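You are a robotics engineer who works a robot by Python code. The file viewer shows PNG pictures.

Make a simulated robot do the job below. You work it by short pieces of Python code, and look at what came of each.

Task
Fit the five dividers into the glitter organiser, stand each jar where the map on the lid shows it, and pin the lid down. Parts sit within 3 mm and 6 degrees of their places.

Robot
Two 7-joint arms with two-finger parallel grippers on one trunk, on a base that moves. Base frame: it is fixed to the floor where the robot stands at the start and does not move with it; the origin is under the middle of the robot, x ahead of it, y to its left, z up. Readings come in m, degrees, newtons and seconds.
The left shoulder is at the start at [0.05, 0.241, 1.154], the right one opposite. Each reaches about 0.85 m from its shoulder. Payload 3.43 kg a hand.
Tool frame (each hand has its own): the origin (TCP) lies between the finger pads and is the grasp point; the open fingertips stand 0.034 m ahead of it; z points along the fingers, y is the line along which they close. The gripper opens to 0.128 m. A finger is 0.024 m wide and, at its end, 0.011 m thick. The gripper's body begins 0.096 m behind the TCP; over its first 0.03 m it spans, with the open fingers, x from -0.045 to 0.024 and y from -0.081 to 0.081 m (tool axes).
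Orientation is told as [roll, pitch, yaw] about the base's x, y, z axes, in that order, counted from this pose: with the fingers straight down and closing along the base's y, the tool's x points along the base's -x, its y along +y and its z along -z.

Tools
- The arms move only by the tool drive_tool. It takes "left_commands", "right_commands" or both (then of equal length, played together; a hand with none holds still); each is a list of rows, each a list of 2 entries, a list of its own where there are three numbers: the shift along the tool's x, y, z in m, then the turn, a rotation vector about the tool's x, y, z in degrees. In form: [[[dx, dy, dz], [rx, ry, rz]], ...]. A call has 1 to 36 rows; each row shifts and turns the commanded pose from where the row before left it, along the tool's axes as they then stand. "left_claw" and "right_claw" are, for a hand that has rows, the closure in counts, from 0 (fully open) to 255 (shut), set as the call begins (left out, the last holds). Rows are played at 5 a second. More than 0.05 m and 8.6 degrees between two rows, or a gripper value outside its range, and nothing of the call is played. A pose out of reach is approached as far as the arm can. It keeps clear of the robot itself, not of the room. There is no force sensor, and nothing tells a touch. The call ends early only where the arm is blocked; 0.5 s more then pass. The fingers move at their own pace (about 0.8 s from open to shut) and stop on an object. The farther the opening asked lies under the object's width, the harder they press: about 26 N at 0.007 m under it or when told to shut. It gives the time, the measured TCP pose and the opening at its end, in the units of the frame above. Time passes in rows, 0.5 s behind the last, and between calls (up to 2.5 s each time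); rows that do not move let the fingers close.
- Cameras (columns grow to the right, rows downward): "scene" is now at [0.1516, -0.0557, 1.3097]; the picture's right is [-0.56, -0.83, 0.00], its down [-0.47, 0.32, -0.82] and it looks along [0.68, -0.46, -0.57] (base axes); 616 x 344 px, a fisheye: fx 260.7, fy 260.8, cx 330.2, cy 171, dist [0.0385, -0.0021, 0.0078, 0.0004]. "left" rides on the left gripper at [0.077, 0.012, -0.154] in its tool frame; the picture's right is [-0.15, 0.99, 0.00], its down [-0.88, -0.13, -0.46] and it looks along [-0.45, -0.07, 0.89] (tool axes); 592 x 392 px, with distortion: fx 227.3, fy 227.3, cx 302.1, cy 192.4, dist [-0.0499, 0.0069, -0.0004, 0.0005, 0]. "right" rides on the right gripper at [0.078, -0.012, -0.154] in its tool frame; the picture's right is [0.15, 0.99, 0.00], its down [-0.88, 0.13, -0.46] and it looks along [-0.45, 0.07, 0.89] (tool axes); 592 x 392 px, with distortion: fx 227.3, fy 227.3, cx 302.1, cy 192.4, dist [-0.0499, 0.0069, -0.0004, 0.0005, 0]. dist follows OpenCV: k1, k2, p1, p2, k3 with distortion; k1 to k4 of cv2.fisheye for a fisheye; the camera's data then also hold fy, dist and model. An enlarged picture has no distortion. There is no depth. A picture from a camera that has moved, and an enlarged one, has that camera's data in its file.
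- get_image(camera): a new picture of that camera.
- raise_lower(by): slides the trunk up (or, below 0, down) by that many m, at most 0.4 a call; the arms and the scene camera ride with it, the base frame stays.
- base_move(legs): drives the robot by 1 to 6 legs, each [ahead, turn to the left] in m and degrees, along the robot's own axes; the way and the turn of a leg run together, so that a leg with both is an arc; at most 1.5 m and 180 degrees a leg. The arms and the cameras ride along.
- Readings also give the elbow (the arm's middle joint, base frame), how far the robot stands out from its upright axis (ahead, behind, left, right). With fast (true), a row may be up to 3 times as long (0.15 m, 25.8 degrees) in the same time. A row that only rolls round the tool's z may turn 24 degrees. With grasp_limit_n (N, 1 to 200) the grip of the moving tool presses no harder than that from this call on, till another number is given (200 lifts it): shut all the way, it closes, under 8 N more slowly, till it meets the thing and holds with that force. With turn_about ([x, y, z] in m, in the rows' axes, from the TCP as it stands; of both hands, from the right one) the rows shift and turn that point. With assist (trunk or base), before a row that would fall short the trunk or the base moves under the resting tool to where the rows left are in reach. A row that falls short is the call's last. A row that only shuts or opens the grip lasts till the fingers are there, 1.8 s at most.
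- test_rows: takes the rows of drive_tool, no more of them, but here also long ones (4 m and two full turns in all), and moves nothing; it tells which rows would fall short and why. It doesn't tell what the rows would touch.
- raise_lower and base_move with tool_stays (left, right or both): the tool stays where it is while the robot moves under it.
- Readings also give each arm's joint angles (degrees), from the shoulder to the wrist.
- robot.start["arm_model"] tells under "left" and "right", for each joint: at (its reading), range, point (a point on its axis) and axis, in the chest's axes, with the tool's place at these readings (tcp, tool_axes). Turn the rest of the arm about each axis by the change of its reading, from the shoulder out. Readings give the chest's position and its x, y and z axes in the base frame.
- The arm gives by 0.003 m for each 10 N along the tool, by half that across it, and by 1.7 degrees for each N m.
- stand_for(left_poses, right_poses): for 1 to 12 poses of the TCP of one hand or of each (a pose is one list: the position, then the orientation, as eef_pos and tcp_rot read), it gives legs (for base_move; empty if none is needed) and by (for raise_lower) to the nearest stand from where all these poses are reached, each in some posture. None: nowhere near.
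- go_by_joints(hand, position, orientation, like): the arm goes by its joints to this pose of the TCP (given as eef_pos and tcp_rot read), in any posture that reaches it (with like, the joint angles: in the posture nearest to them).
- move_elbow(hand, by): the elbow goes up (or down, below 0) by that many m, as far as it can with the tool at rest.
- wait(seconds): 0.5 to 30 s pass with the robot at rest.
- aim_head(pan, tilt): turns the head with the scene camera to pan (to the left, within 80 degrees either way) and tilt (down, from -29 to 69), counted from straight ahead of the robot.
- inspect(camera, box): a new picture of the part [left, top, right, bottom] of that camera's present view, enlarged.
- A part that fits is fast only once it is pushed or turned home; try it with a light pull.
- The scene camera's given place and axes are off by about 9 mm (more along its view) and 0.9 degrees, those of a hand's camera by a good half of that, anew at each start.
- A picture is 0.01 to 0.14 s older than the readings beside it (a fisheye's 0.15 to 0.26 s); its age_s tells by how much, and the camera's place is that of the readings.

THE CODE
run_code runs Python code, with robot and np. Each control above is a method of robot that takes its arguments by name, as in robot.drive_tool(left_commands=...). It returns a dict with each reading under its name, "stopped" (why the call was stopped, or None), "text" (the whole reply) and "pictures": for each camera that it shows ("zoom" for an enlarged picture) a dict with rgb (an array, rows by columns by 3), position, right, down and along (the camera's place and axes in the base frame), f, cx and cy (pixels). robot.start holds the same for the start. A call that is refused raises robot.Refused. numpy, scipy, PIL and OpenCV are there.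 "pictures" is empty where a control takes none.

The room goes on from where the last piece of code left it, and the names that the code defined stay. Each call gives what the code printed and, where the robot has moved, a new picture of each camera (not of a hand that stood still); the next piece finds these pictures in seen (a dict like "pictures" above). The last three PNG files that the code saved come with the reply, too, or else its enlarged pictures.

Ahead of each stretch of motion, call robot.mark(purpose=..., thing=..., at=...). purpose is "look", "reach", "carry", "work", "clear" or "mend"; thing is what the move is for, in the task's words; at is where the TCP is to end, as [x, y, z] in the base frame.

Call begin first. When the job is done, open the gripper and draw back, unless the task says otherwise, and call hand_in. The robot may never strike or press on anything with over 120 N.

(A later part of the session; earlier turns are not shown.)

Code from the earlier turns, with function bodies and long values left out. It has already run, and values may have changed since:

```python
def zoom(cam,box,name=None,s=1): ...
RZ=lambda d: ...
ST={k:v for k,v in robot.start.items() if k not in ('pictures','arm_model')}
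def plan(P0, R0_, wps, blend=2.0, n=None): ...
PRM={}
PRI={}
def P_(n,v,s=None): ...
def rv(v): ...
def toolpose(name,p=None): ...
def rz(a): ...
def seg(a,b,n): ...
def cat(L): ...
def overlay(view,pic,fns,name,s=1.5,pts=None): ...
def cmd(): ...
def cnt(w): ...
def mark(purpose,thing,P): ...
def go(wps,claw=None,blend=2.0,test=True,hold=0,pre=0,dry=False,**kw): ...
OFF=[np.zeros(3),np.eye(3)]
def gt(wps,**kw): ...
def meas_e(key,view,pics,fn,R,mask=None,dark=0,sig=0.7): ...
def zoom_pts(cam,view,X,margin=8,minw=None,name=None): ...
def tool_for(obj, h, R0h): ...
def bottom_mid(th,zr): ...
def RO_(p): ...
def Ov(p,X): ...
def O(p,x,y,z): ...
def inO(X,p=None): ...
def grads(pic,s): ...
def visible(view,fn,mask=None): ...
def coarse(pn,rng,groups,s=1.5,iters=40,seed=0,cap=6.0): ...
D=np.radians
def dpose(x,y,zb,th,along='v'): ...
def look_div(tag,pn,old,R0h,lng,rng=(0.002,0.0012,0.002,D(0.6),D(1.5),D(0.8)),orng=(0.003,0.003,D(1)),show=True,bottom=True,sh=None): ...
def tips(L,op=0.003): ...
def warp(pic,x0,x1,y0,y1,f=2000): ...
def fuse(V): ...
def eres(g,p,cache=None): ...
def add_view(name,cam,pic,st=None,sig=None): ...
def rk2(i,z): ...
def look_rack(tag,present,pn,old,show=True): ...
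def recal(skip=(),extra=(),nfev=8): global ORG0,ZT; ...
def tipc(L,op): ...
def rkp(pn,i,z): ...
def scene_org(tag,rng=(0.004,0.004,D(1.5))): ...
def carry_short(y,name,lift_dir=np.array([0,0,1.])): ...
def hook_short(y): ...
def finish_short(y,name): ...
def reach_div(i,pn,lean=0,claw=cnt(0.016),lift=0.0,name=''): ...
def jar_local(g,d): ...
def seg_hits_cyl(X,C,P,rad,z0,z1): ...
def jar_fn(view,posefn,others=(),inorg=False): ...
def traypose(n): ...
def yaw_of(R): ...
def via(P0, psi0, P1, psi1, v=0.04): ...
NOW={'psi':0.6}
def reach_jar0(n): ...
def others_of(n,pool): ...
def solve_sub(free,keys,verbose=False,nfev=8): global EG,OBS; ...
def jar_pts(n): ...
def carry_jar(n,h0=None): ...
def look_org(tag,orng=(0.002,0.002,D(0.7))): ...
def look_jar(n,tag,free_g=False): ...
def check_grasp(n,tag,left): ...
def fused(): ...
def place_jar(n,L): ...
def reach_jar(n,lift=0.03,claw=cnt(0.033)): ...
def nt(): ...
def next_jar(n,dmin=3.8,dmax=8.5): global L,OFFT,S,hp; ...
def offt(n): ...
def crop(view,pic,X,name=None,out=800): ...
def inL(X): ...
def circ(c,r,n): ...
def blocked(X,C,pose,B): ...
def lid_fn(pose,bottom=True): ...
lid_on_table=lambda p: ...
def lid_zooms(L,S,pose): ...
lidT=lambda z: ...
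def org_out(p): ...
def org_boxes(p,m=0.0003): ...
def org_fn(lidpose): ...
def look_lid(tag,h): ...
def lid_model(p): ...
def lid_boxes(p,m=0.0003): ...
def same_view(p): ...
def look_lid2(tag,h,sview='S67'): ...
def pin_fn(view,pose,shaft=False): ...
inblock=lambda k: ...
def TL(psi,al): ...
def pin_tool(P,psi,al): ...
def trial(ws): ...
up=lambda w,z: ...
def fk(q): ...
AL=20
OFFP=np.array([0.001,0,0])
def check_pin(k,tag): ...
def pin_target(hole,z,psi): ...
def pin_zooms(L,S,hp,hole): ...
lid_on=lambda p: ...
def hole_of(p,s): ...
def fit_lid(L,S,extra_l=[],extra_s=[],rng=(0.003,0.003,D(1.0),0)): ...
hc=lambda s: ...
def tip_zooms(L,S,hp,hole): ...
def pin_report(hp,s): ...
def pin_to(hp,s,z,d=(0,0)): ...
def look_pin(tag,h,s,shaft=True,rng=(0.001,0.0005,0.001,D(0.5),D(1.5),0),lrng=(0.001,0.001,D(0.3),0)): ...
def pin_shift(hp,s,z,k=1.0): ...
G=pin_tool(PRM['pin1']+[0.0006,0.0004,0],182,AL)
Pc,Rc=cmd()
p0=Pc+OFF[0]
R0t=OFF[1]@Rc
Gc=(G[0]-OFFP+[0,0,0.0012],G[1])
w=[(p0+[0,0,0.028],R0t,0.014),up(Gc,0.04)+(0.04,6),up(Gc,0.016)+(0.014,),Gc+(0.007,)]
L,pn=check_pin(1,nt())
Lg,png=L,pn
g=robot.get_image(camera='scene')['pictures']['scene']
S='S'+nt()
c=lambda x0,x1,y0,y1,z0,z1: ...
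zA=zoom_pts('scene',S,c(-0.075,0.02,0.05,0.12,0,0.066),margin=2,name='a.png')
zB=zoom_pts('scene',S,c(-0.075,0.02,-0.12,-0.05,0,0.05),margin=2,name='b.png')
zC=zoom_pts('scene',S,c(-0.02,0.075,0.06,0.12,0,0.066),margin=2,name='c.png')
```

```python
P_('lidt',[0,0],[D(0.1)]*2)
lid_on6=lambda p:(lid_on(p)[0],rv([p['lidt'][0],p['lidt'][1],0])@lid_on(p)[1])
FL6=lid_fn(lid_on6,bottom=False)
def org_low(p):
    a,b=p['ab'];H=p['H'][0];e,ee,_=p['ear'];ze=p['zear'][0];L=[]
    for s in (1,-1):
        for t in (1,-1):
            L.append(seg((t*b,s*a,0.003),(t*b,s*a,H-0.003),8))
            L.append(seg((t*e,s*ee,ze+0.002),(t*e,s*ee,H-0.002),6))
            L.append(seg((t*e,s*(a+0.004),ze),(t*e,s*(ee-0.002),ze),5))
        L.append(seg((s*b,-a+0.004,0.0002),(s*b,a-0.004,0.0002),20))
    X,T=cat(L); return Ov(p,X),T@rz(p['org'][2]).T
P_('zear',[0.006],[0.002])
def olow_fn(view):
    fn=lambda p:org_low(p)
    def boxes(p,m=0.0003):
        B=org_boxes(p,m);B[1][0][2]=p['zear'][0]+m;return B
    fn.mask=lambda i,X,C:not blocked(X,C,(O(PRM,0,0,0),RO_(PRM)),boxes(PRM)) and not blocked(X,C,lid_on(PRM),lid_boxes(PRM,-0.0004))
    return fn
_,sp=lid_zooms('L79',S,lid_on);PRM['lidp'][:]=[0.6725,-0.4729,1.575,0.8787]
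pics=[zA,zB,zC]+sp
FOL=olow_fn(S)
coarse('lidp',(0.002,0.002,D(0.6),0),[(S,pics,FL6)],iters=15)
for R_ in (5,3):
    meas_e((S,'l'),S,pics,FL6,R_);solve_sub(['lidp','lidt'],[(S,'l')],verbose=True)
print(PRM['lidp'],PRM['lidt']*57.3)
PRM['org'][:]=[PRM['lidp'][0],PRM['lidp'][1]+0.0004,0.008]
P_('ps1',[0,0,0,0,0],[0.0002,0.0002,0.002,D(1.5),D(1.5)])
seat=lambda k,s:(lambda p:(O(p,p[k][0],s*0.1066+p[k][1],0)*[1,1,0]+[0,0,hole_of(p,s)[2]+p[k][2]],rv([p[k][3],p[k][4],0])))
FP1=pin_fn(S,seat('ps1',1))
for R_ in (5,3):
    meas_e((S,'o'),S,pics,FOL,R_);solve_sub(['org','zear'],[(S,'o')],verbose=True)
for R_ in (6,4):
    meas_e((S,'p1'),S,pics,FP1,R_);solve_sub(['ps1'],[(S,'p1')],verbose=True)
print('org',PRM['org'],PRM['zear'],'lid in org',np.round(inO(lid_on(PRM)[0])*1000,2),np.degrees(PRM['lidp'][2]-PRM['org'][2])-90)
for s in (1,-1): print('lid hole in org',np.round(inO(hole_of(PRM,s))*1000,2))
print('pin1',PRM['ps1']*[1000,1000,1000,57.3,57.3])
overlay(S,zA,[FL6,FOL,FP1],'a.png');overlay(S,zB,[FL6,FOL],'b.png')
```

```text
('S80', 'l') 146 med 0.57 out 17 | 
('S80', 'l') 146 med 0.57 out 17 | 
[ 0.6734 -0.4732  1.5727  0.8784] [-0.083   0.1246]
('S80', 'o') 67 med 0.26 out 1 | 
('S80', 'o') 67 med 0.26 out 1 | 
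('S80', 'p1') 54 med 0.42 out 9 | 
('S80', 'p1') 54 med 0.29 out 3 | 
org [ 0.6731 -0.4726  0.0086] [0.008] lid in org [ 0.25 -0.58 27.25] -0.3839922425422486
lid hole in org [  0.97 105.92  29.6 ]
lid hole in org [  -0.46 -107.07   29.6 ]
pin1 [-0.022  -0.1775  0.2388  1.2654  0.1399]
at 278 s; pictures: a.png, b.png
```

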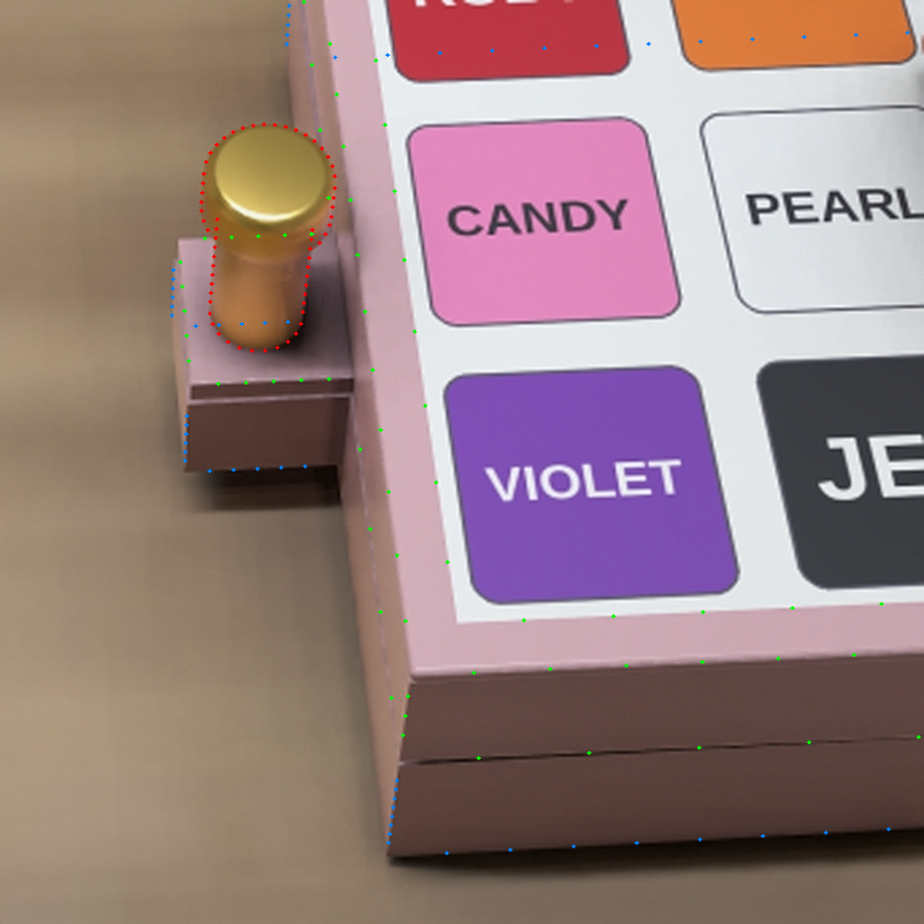

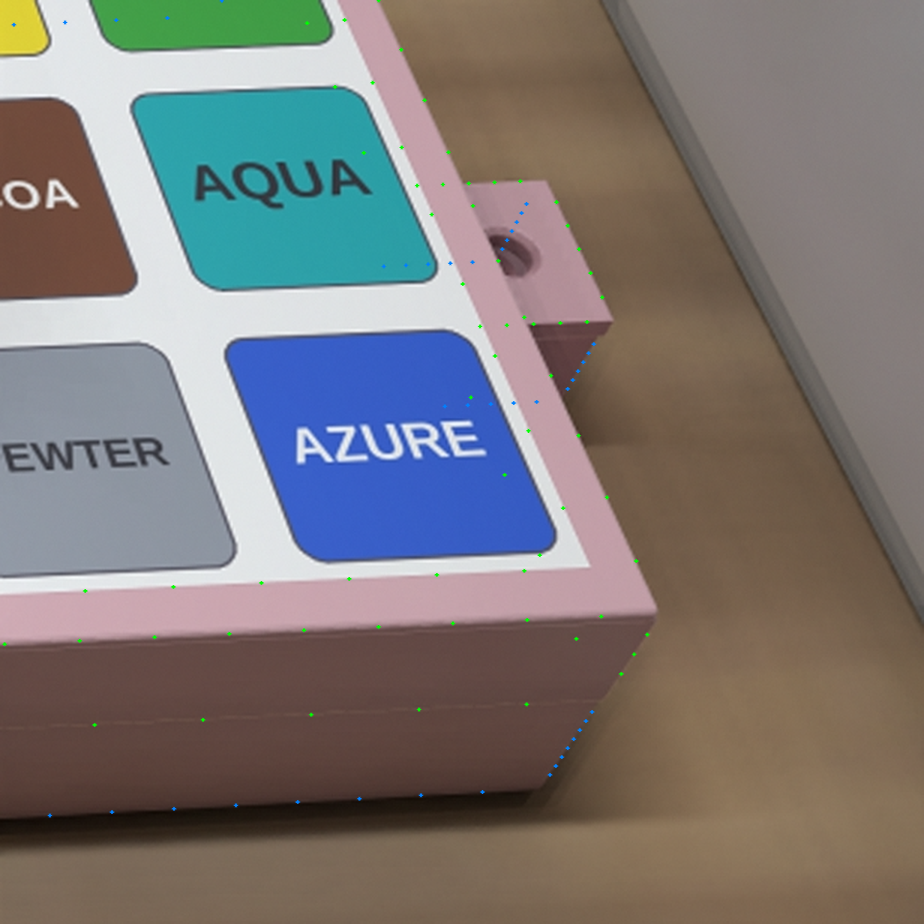

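```python
L,pn=Lg,png
TP,TR=toolpose(L);hP=np.r_[TR.T@(PRM[pn]-TP),0,0,0];R0P=TL(182,AL).T;hP[1]=-0.0002;print(hP)
def pin_target(hole,z,psi): return (np.array(hole)+[0,0,z],RZ(psi-182))
HW=hole_of(PRM,-1)+[0.0003,0.0003,0]
Pc,Rc=cmd();p0=Pc+OFF[0];R0t=OFF[1]@Rc
for ps in (230,226):
    hov=tool_for(pin_target(HW,0.023,ps),hP,R0P);print(ps,trial([(p0+[0,0,0.075],R0t),up(hov,0.04),up(hov,-0.03)]))
hov=tool_for(pin_target(HW,0.023,222),hP,R0P)
w=[(p0+[0,0,0.02],R0t,0.008),(p0+[0,0,0.076],R0t,0.025),(hov[0]+[0,0.05,0.042],hov[1],0.045,6),up(hov,0.04)+(0.02,),up(hov,0.008)+(0.014,),hov+(0.005,)]
gt(w,claw=255,pre=1,blend=1.3,hold=2,dry=True)
pts=plan(*cmd(),[(np.array(x[0])-OFF[0],OFF[1].T@x[1])+tuple(x[2:]) for x in w],1.3)
for P,R in pts:
    tip=P+OFF[0]+R@hP[:3]-[0,0,0.016];B=np.array([P+R@[x,y,z] for x in (-0.024,0.024) for y in (-0.066,0.066) for z in (-0.096,-0.14)])
    print(np.round(inO(tip)*1000),round((B[:,1].min()+0.638)*1000),end=' | ')
```

```text
[ 0.0121 -0.0002  0.0552  0.      0.      0.    ]
230 (8, 'every row is in reach')
226 (8, 'every row is in reach')
26 every row is in reach
[-48. 395.   6.] 494 | [-48. 395.  14.] 494 | [-48. 395.  23.] 494 | [-48. 395.  42.] 494 | [-48. 394.  66.] 493 | [-46. 373.  79.] 473 | [-41. 330.  79.] 431 | [-37. 286.  79.] 389 | [-32. 242.  79.] 348 | [-27. 198.  79.] 306 | [-23. 154.  79.] 265 | [-18. 110.  79.] 224 | [-13.  66.  79.] 183 | [-8. 22. 79.] 143 | [ -3. -22.  79.] 102 | [ -0. -59.  78.] 68 | [  0. -80.  78.] 47 | [ -0. -99.  76.] 29 | [  -0. -107.   68.] 21 | [  -0. -107.   54.] 21 | [  -0. -107.   44.] 21 | [  -0. -107.   38.] 21 | [  -0. -107.   37.] 21 |
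at 278 s; pictures: scene
```

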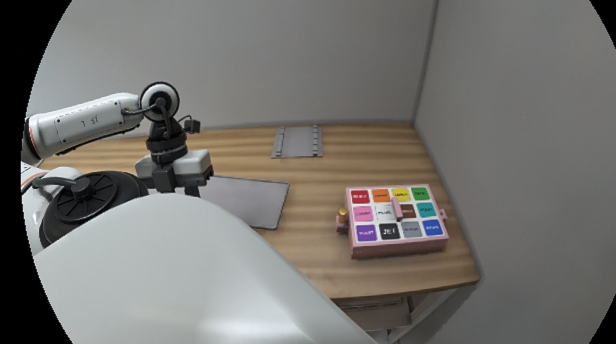

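```python
hov=tool_for(pin_target(HW,0.023,225),hP,R0P)
w=[(p0+[0,0,0.02],R0t,0.008),(p0+[0,0,0.078],R0t,0.025),(hov[0]+[0,0.05,0.044],hov[1],0.045,6),up(hov,0.042)+(0.02,),up(hov,0.008)+(0.014,),hov+(0.005,)]
mark('carry','second pin to the wall-side ear',hov[0]-[0,0,0.023])
gt(w,claw=255,pre=1,blend=1.3,hold=2);NOW['psi']=225
PRM['lidt'][:]=0
hp,L,S,pn=look_pin(nt(),hP,-1,rng=(0.002,0.001,0.002,D(1),D(3),0),lrng=(0.002,0.002,D(0.4),0))
zoom('scene',[380,100,500,230],'c.png',1.5)
```

```text
t 283.9 rows 26 P [ 0.6785 -0.5741  0.9593] open 0.0176 m-c [-0.3  0.2  0. ] [-0.21  0.27 -0.27] q [75, 38, -63, 90, -90, 91, 144] el [ 0.75 -0.23  1.1 ] cz 1.1515
('L81', 'l') 103 med 0.44 out 16 | ('S81', 'l') 145 med 0.41 out 16 | 
('L81', 'l') 103 med 0.44 out 16 | ('S81', 'l') 145 med 0.42 out 16 | 
lid [ 0.6729 -0.4735  1.5729  0.8785] moved [-0.48 -0.27  0.01  0.05] [ 0.2  0.2  0.2 -0.9  2.2 -0.4] [-0.8 -0.8  0.1  1.8 -0.7 -0.6]
('L81', 'p') 47 med 0.27 out 0 | ('S81', 'p') 30 med 0.19 out 1 | 
pin in hand [12.24 -0.68 55.49  1.3   0.52 -0.  ] tool-cmd [ 0.9 -0.2  0.7]
tip rel hole [0.34 0.73 9.12] shoulder [ 0.55  0.46 22.9 ] tilt deg [ 0.87 -1.1 ]
at 284 s; pictures: scene, left, a.png, b.png, c.png
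```

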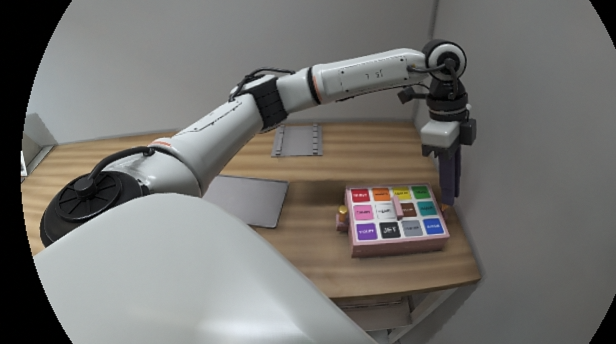

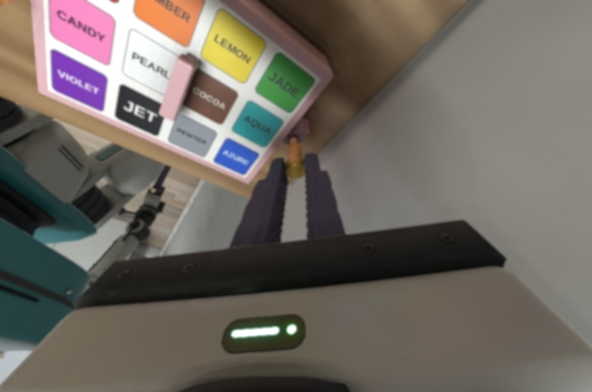

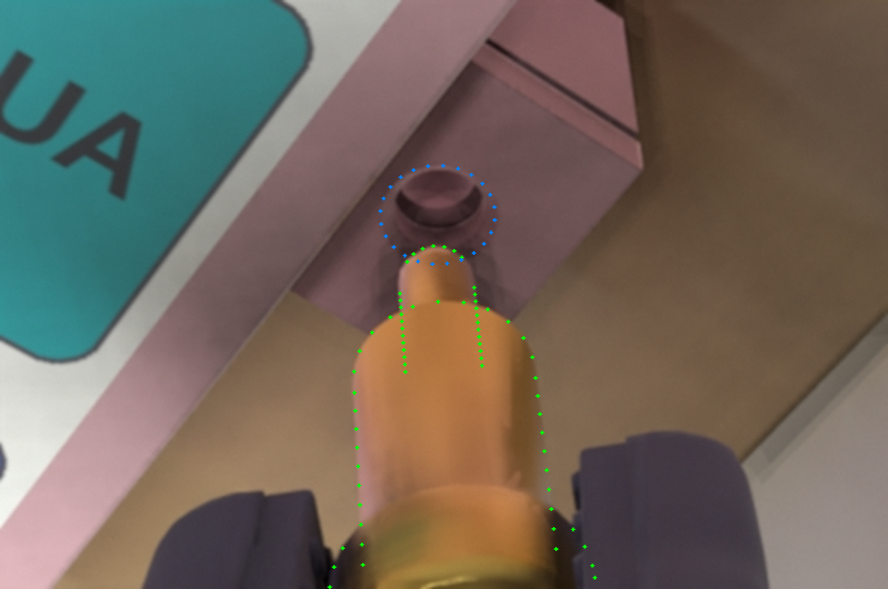

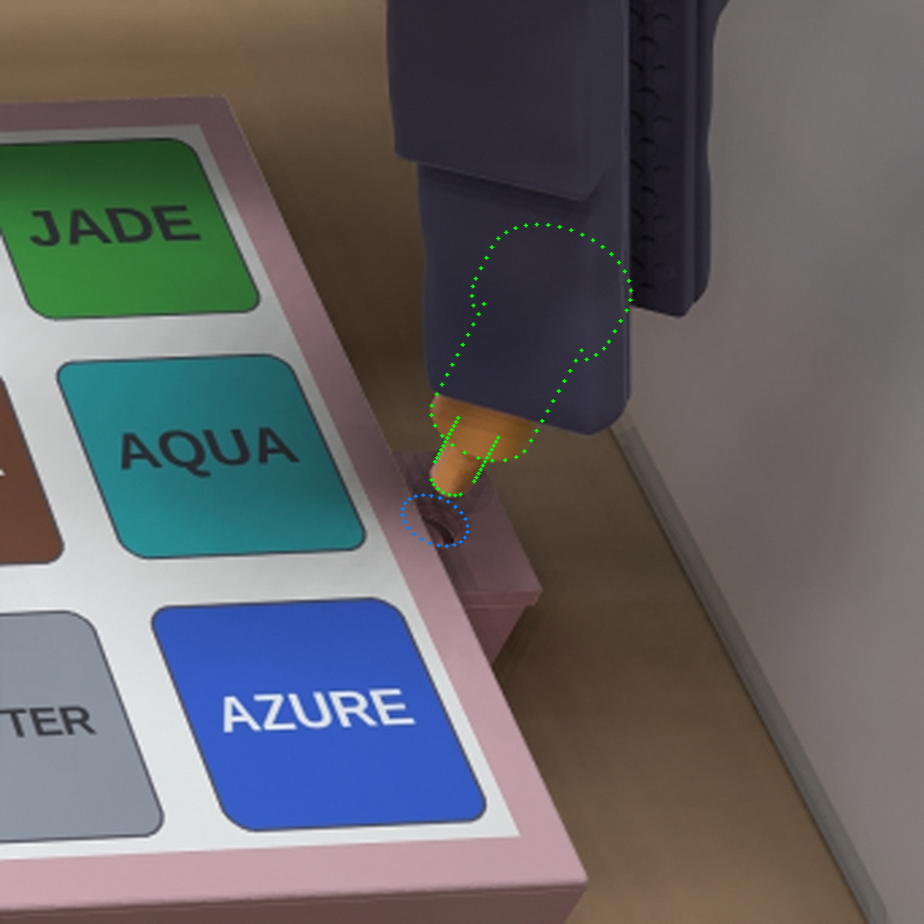

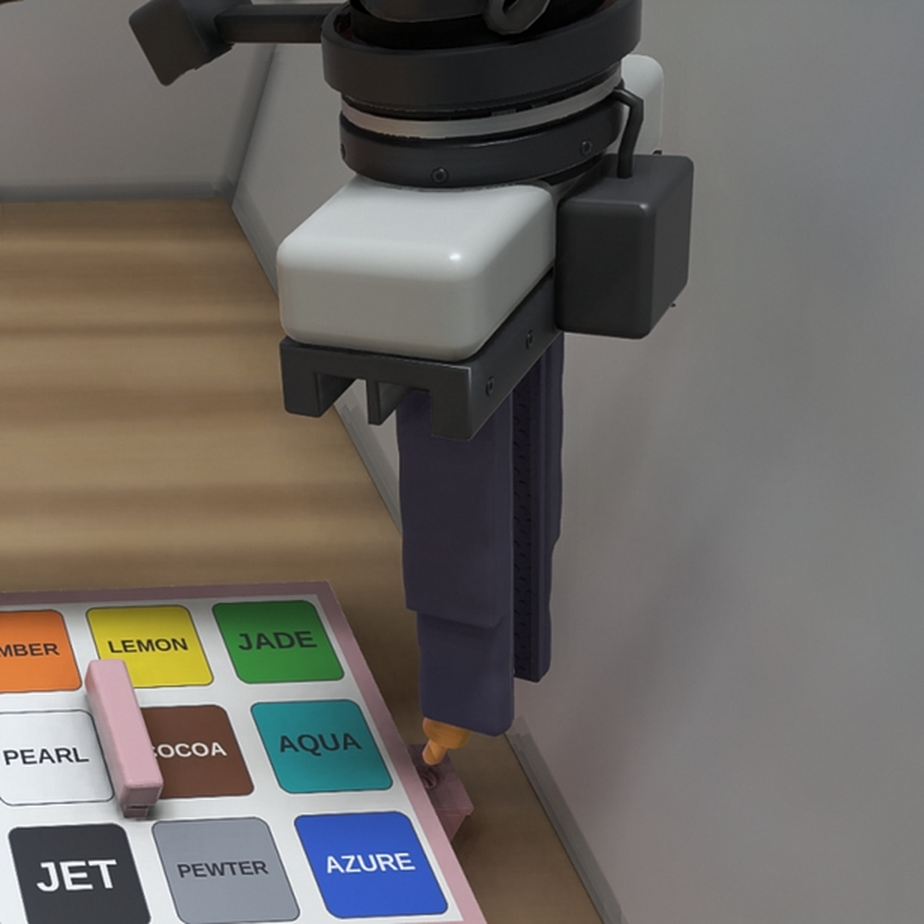

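```python
def pin_shift(hp,s,z,d0=(0,0),k=1.0):
    P,R=hp(PRM);H=hole_of(PRM,s)+[d0[0],d0[1],0];mid=P-R[:,2]*PRM['pg'][6]*0.8
    d=np.r_[k*(H-mid)[:2],H[2]+z-P[2]];Pc,Rc=cmd();return (Pc+d,Rc)
AIM=(0.0003,0.0003)
go([pin_shift(hp,-1,0.0158,AIM)+(0.0025,)],blend=0.5,hold=2)
hp,L,S,pn=look_pin(nt(),PRM[pn],-1)
```

```text
t 285.2 rows 6 P [ 0.6797 -0.5741  0.9533] open 0.0176 m-c [0.9 0.7 1.1] [-0.41  0.21 -0.3 ] q [75, 38, -64, 90, -90, 90, 144] el [ 0.76 -0.23  1.09] cz 1.1515
('L82', 'l') 102 med 0.58 out 17 | ('S82', 'l') 144 med 0.43 out 16 | 
('L82', 'l') 102 med 0.52 out 17 | ('S82', 'l') 144 med 0.44 out 15 | 
lid [ 0.6728 -0.473   1.5715  0.8785] moved [-0.05  0.52 -0.08  0.1 ] [ 0.2  0.1  0.2 -0.8  2.2  0. ] [-1.  -0.3  0.2  2.6 -1.4 -1.6]
('L82', 'p') 47 med 0.32 out 0 | ('S82', 'p') 28 med 0.19 out 0 | 
pin in hand [12.2  -0.67 55.55  1.37  0.37 -0.  ] tool-cmd [0.8 0.5 1.2]
tip rel hole [0.34 0.39 2.38] shoulder [ 0.58  0.15 16.15] tilt deg [ 1.   -0.99]
at 285 s; pictures: scene, left, a.png, b.png
```

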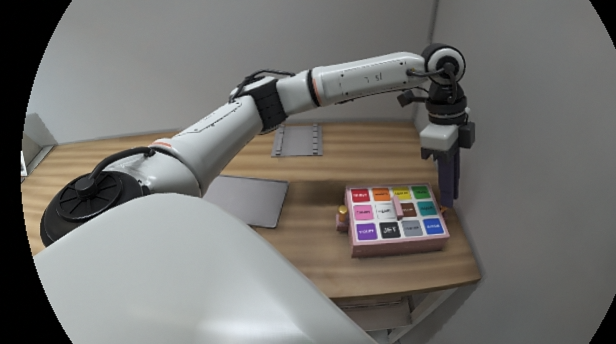

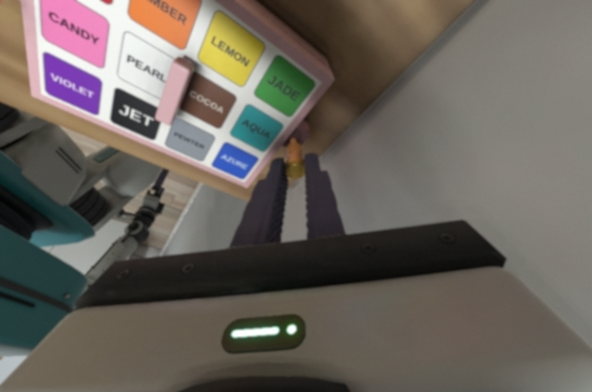

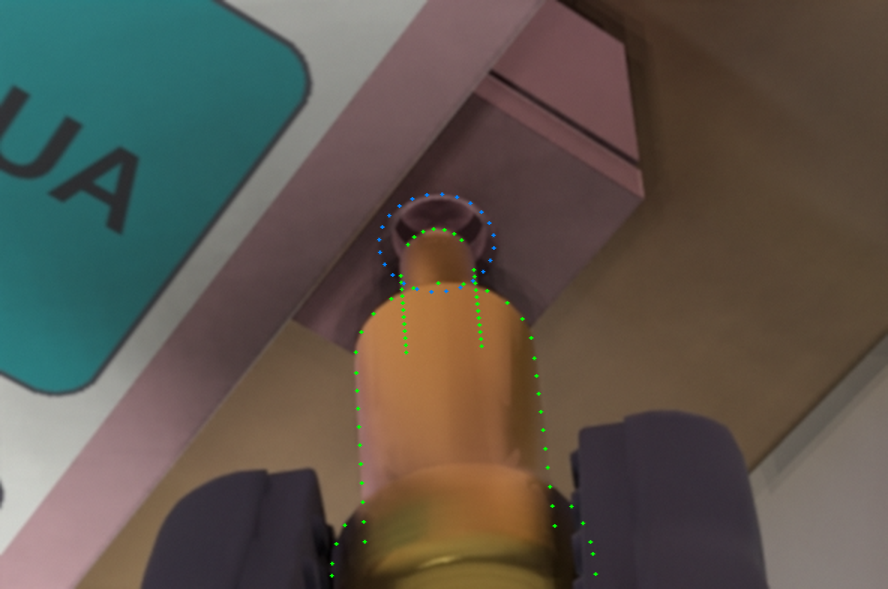

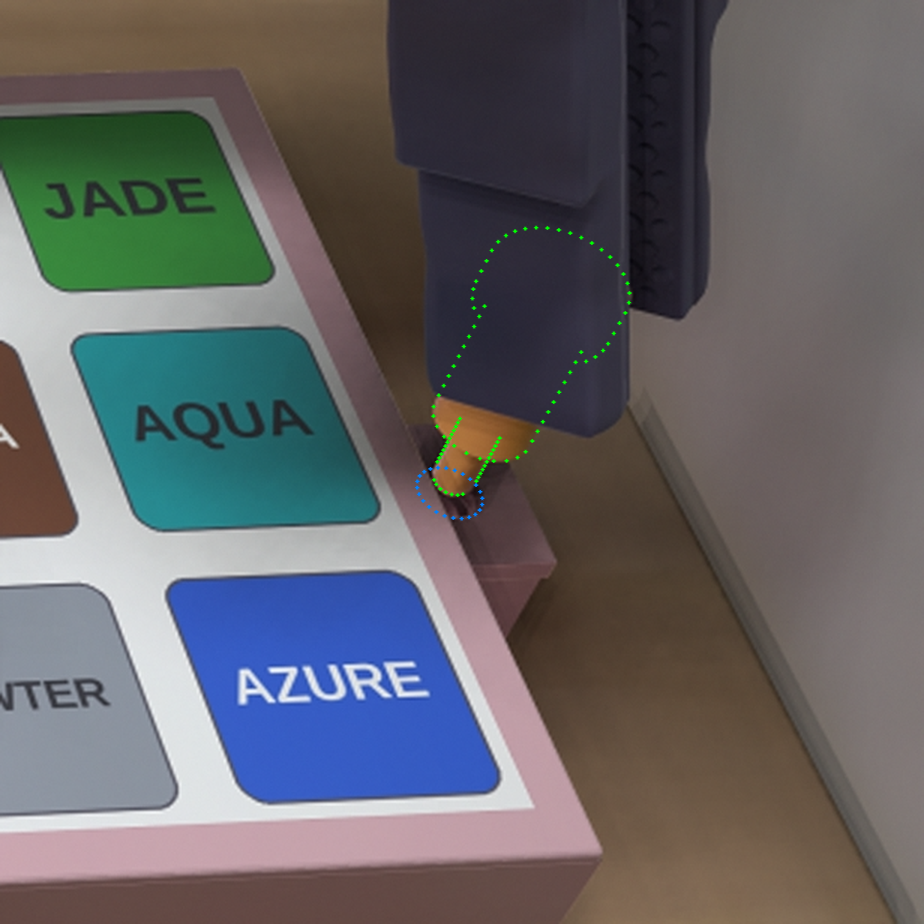

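```python
go([pin_shift(hp,-1,0.007,AIM)+(0.002,)],blend=0.5,hold=1)
hp,L,S,pn=look_pin(nt(),PRM[pn],-1,shaft=False,rng=(0.002,0.0005,0.002,D(0.7),D(4),0))
```

```text
t 286.9 rows 7 P [ 0.6796 -0.5747  0.9452] open 0.0176 m-c [0.9 0.  2.2] [-0.41  0.07 -0.27] q [74, 38, -64, 90, -91, 89, 144] el [ 0.76 -0.22  1.09] cz 1.1515
('L83', 'l') 97 med 0.42 out 14 | ('S83', 'l') 139 med 0.47 out 15 | 
('L83', 'l') 97 med 0.42 out 14 | ('S83', 'l') 139 med 0.47 out 15 | 
lid [ 0.6732 -0.4733  1.5713  0.8789] moved [ 0.39 -0.3  -0.01  0.3 ] [ 0.1  0.1 -0.  -0.6  2.2  0.1] [-0.7 -0.4  0.4  2.2 -1.8 -2. ]
('L83', 'p') 36 med 0.41 out 1 | ('S83', 'p') 8 med 0.64 out 0 | 
pin in hand [12.61 -0.56 55.1   1.37  0.97 -0.  ] tool-cmd [1.  0.1 2.5]
tip rel hole [ 0.78  0.57 -5.53] shoulder [0.88 0.25 8.24] tilt deg [ 0.44 -1.35]
at 287 s; pictures: scene, left, a.png, b.png
```

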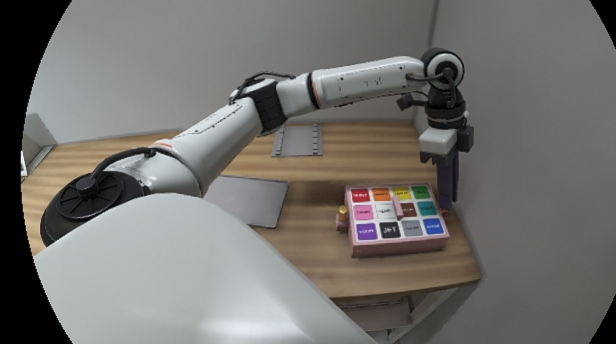

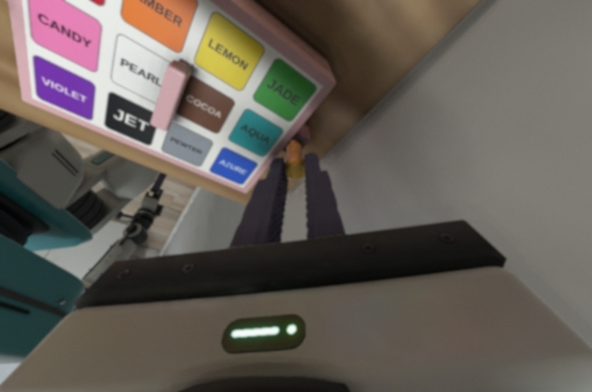

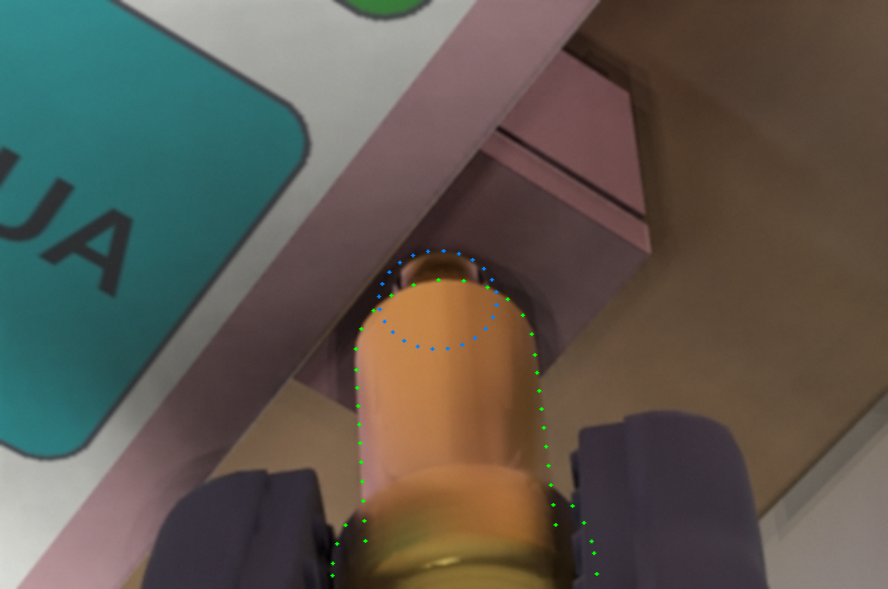

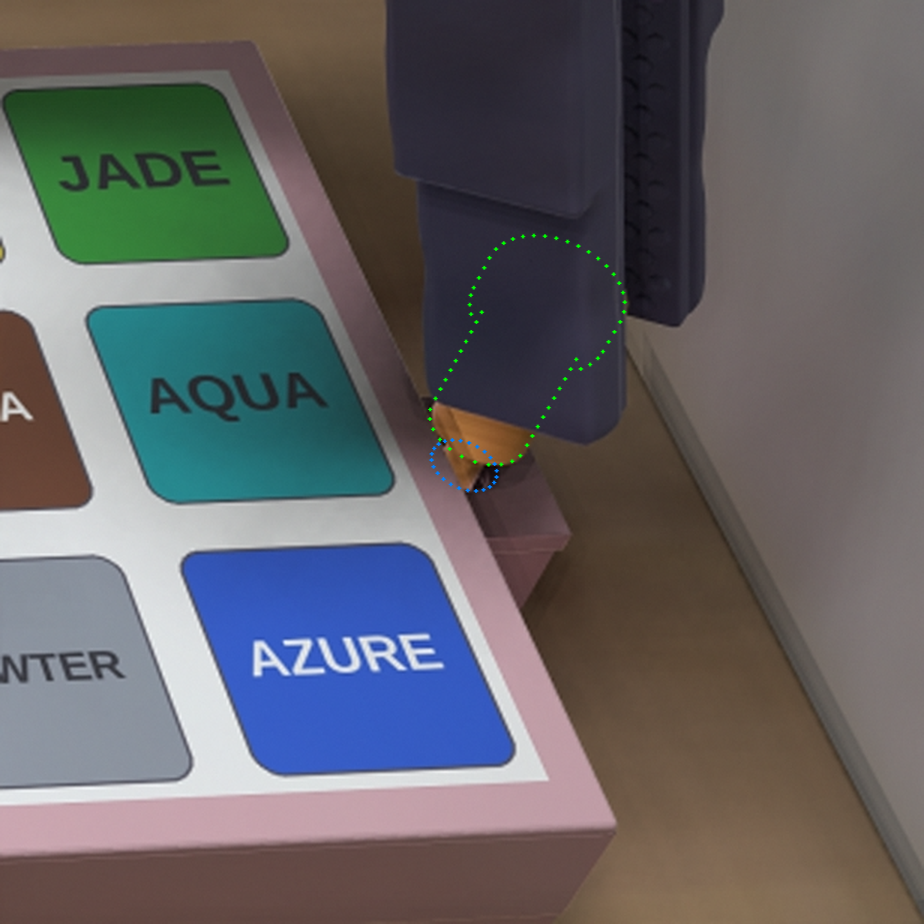

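```python
mark('work','second pin: press home',cmd()[0]+OFF[0]-[0,0,0.007])
Pc,Rc=cmd()
go([(Pc-[0,0,0.004],Rc,0.002)],blend=0.3,hold=0)
e=(fused()[0]-cmd()[0])*1000;print('tool-cmd',e.round(1))
if e[2]<3.6:
    Pc,Rc=cmd();go([(Pc-[0,0,0.008],Rc,0.0017)],blend=0.3,hold=1)
hp,L,S,pn=look_pin(nt(),PRM[pn],-1,shaft=False,rng=(0.002,0.0005,0.002,D(0.7),D(4),0))
zoom('scene',[330,172,455,272],'c.png',1.5)
```

```text
t 287.7 rows 3 P [ 0.6788 -0.5744  0.9427] open 0.0176 m-c [0.1 0.4 3.7] [-0.68  0.08 -0.2 ] q [74, 38, -64, 90, -91, 89, 144] el [ 0.76 -0.23  1.09] cz 1.1515
tool-cmd [0.6 0.6 3.7]
('L84', 'l') 97 med 0.53 out 17 | ('S84', 'l') 138 med 0.43 out 16 | 
('L84', 'l') 97 med 0.53 out 17 | ('S84', 'l') 138 med 0.43 out 16 | 
lid [ 0.6731 -0.4727  1.572   0.8785] moved [-0.16  0.53  0.04 -0.33] [ 0.1  0.   0.1 -0.5  2.4  0.1] [-0.7 -0.1  0.3  2.2 -1.1 -1.3]
('L84', 'p') 35 med 0.47 out 0 | ('S84', 'p') 6 med 0.4 out 0 | 
pin in hand [12.71 -0.57 55.23  1.31  1.55 -0.  ] tool-cmd [0.7 0.6 3.8]
tip rel hole [ 0.75  0.57 -7.99] shoulder [0.74 0.19 5.79] tilt deg [-0.05 -1.58]
at 288 s; pictures: scene, a.png, b.png, c.png
```

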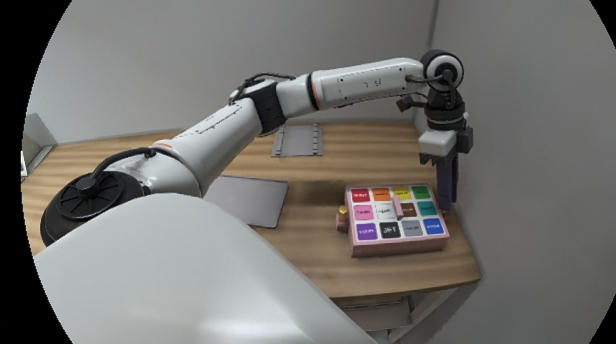

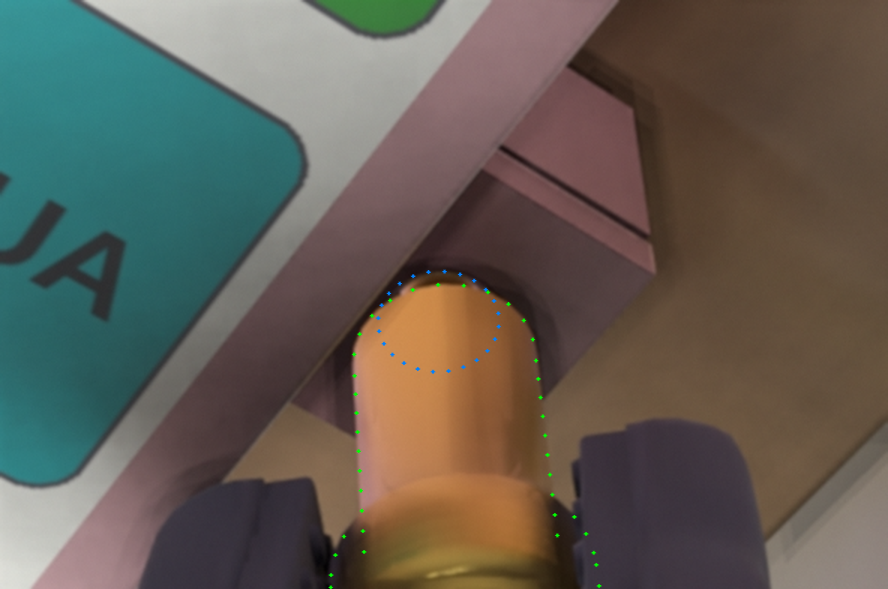

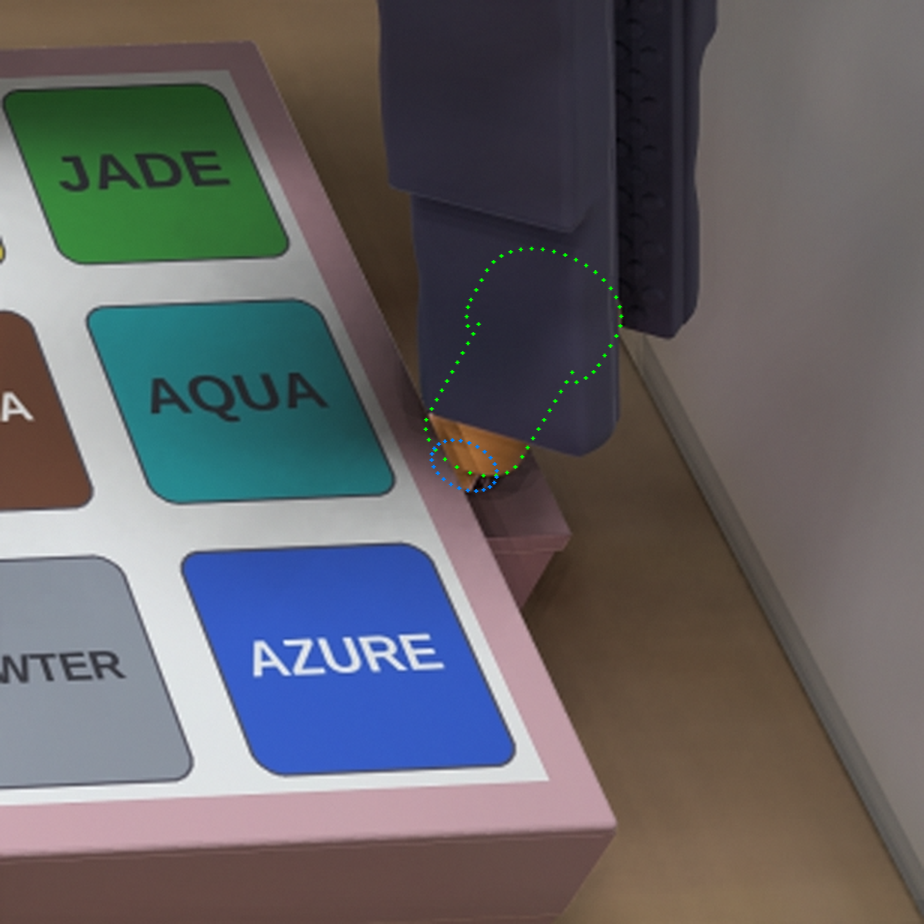

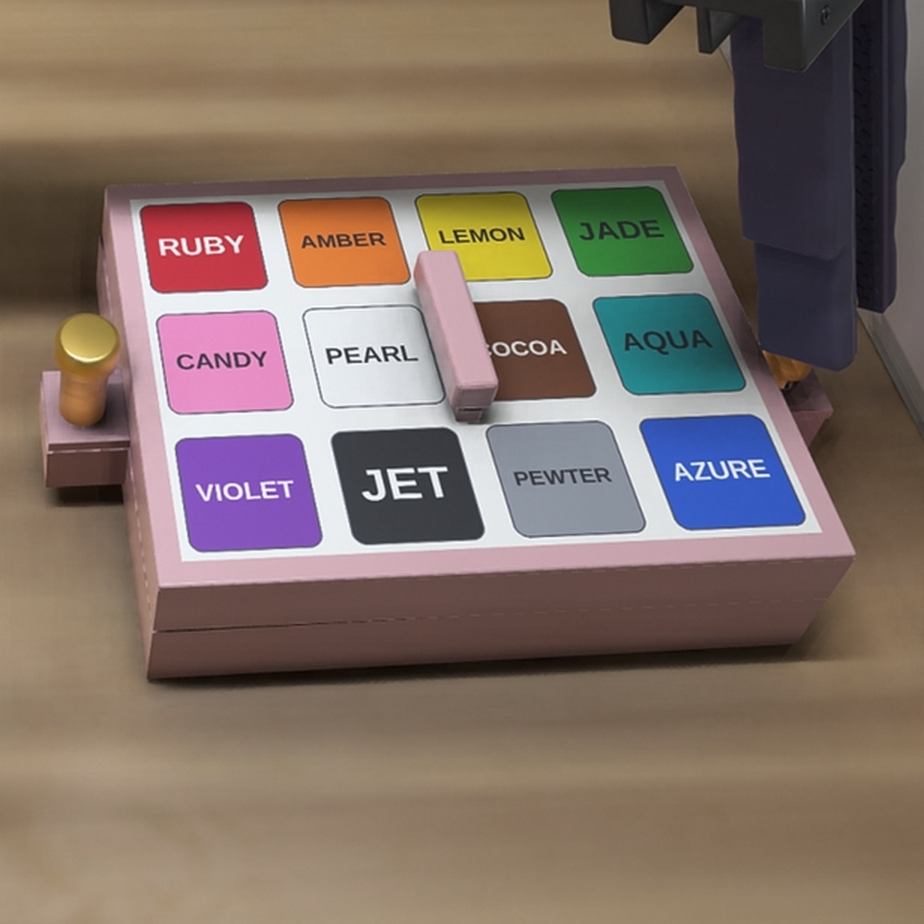

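```python
Pc,Rc=cmd()
go([(Pc-[0,0,0.004],Rc,0.0017)],blend=0.3,hold=0)
e=(fused()[0]-cmd()[0])*1000;print('tool-cmd',e.round(1))
if e[2]<5.5:
    Pc,Rc=cmd();go([(Pc-[0,0,0.004],Rc,0.0015)],blend=0.3,hold=1)
hp,L,S,pn=look_pin(nt(),PRM[pn],-1,shaft=False,rng=(0.002,0.0005,0.002,D(0.7),D(4),0))
zoom('scene',[330,172,455,272],'c.png',1.5)
```

```text
t 288.5 rows 3 P [ 0.6784 -0.5751  0.9412] open 0.0176 m-c [-0.3 -0.3  6.2] [-0.62  0.15 -0.43] q [73, 38, -64, 90, -91, 89, 144] el [ 0.76 -0.23  1.09] cz 1.1512
tool-cmd [ 0.  -0.   5.7]
('L85', 'l') 96 med 0.53 out 16 | ('S85', 'l') 136 med 0.5 out 15 | 
('L85', 'l') 96 med 0.51 out 16 | ('S85', 'l') 136 med 0.49 out 15 | 
lid [ 0.6727 -0.4731  1.5709  0.8786] moved [-0.34 -0.39 -0.06  0.04] [ 0.2  0.1  0.1 -0.4  2.4  0.2] [-0.8 -0.3  0.2  2.5 -1.3 -2.3]
('L85', 'p') 33 med 0.43 out 0 | ('S85', 'p') 6 med 0.6 out 0 | 
pin in hand [12.94 -0.55 54.87  1.27  1.78 -0.  ] tool-cmd [0.2 0.1 5.9]
tip rel hole [ 0.8   0.56 -9.68] shoulder [0.78 0.17 4.09] tilt deg [-0.08 -1.63]
at 288 s; pictures: scene, a.png, b.png, c.png
```

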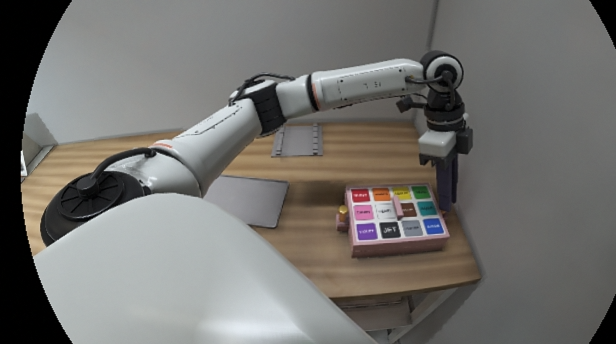

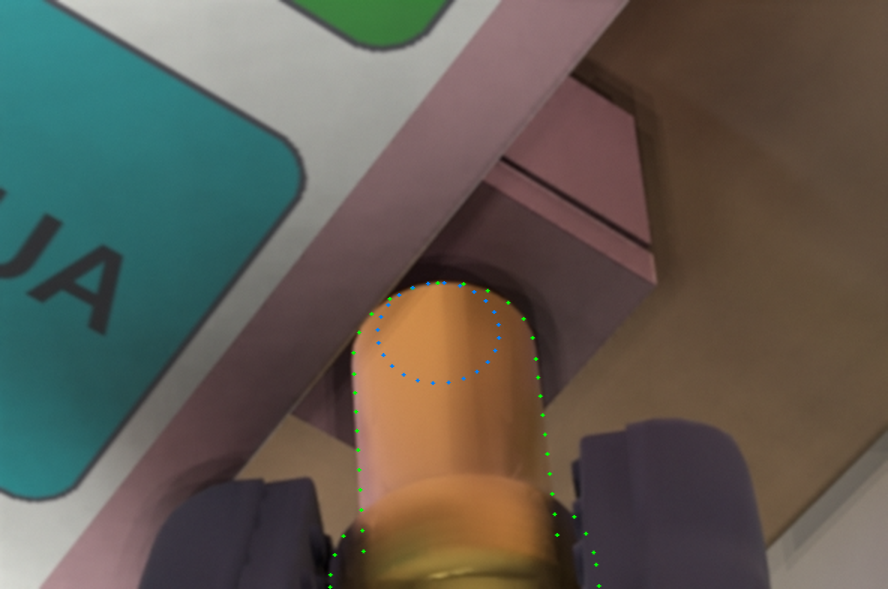

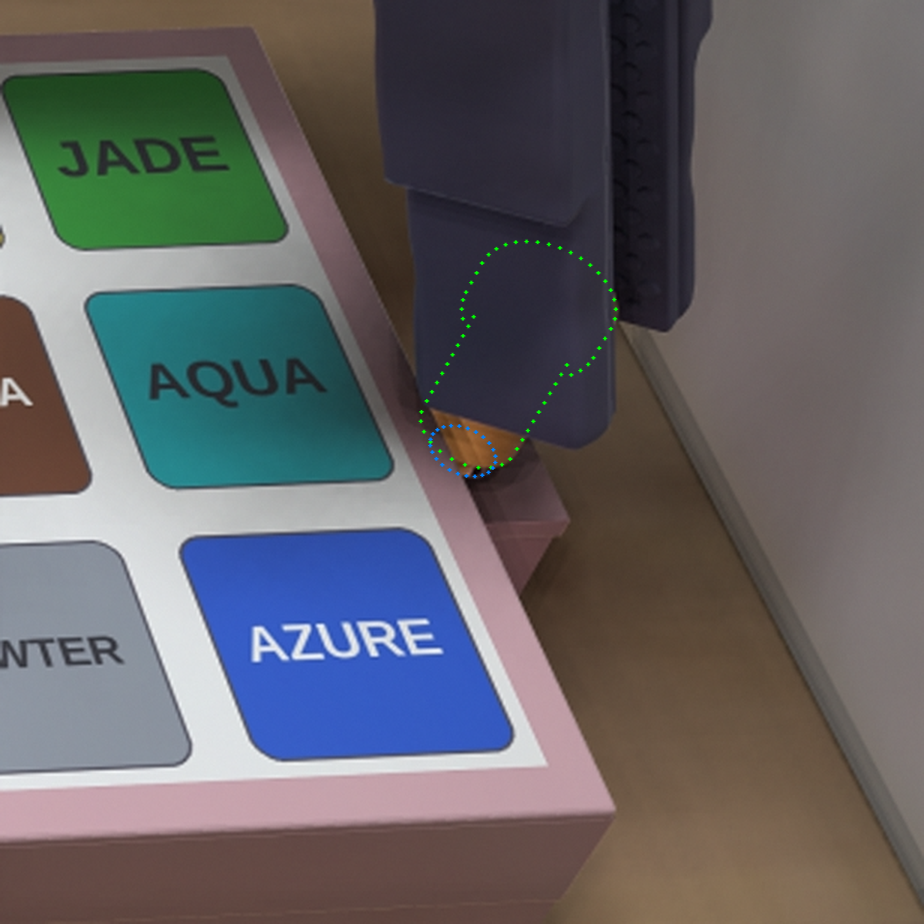

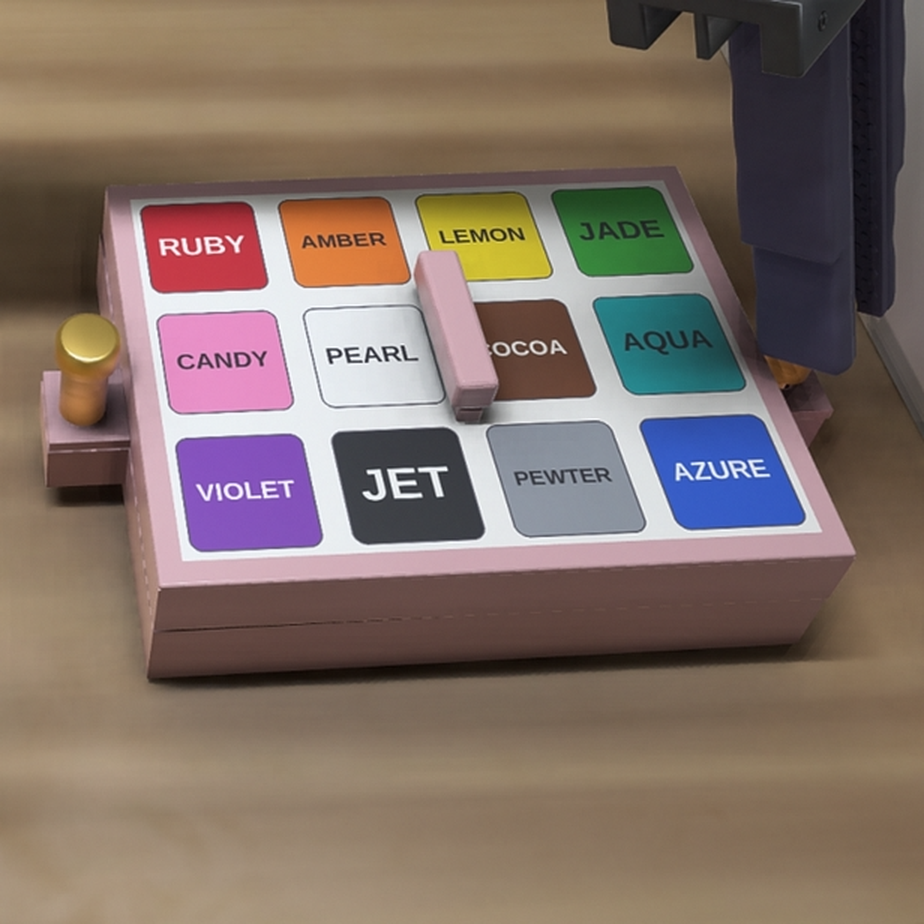

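```python
P,R=hp(PRM);piv=P-R[:,2]*0.010
Dm=rv([-D(1.4),D(0.2),0]);print(np.degrees((Dm@R)[:2,2]))
Pc,Rc=cmd();TP,_=toolpose(L)
tgt=(Pc+(piv+Dm@(TP-piv)-TP)-[0,0,0.0015],Dm@Rc);print((tgt[0]-Pc)*1000)
go([tgt+(0.001,0.45)],blend=0.3,hold=1)
hp,L,S,pn=look_pin(nt(),PRM[pn],-1,shaft=False,rng=(0.002,0.0005,0.002,D(1.2),D(3),0))
zoom('scene',[330,172,455,272],'c.png',1.5)
```

```text
[ 0.1203 -0.2307]
[ 0.2298  1.6089 -1.6476]
t 289.5 rows 5 P [ 0.6785 -0.5742  0.9396] open 0.0176 m-c [-0.5 -1.   6.2] [-0.24  0.05 -0.48] q [73, 39, -64, 92, -91, 88, 144] el [ 0.76 -0.22  1.09] cz 1.1511
('L86', 'l') 92 med 0.58 out 16 | ('S86', 'l') 136 med 0.46 out 18 | 
('L86', 'l') 92 med 0.56 out 15 | ('S86', 'l') 136 med 0.45 out 18 | 
lid [ 0.6729 -0.4731  1.5709  0.8786] moved [ 0.17 -0.   -0.    0.08] [ 0.2  0.   0.1 -0.4  2.6  0.2] [-0.8 -0.2  0.4  2.4 -1.4 -2.2]
('L86', 'p') 31 med 0.43 out 0 | ('S86', 'p') 5 med 0.51 out 0 | 
pin in hand [13.25 -0.64 54.99  1.37  3.   -0.  ] tool-cmd [-0.1 -0.7  6. ]
tip rel hole [  0.76   0.52 -11.44] shoulder [0.56 0.18 2.33] tilt deg [-0.81 -1.44]
at 290 s; pictures: scene, a.png, b.png, c.png
```

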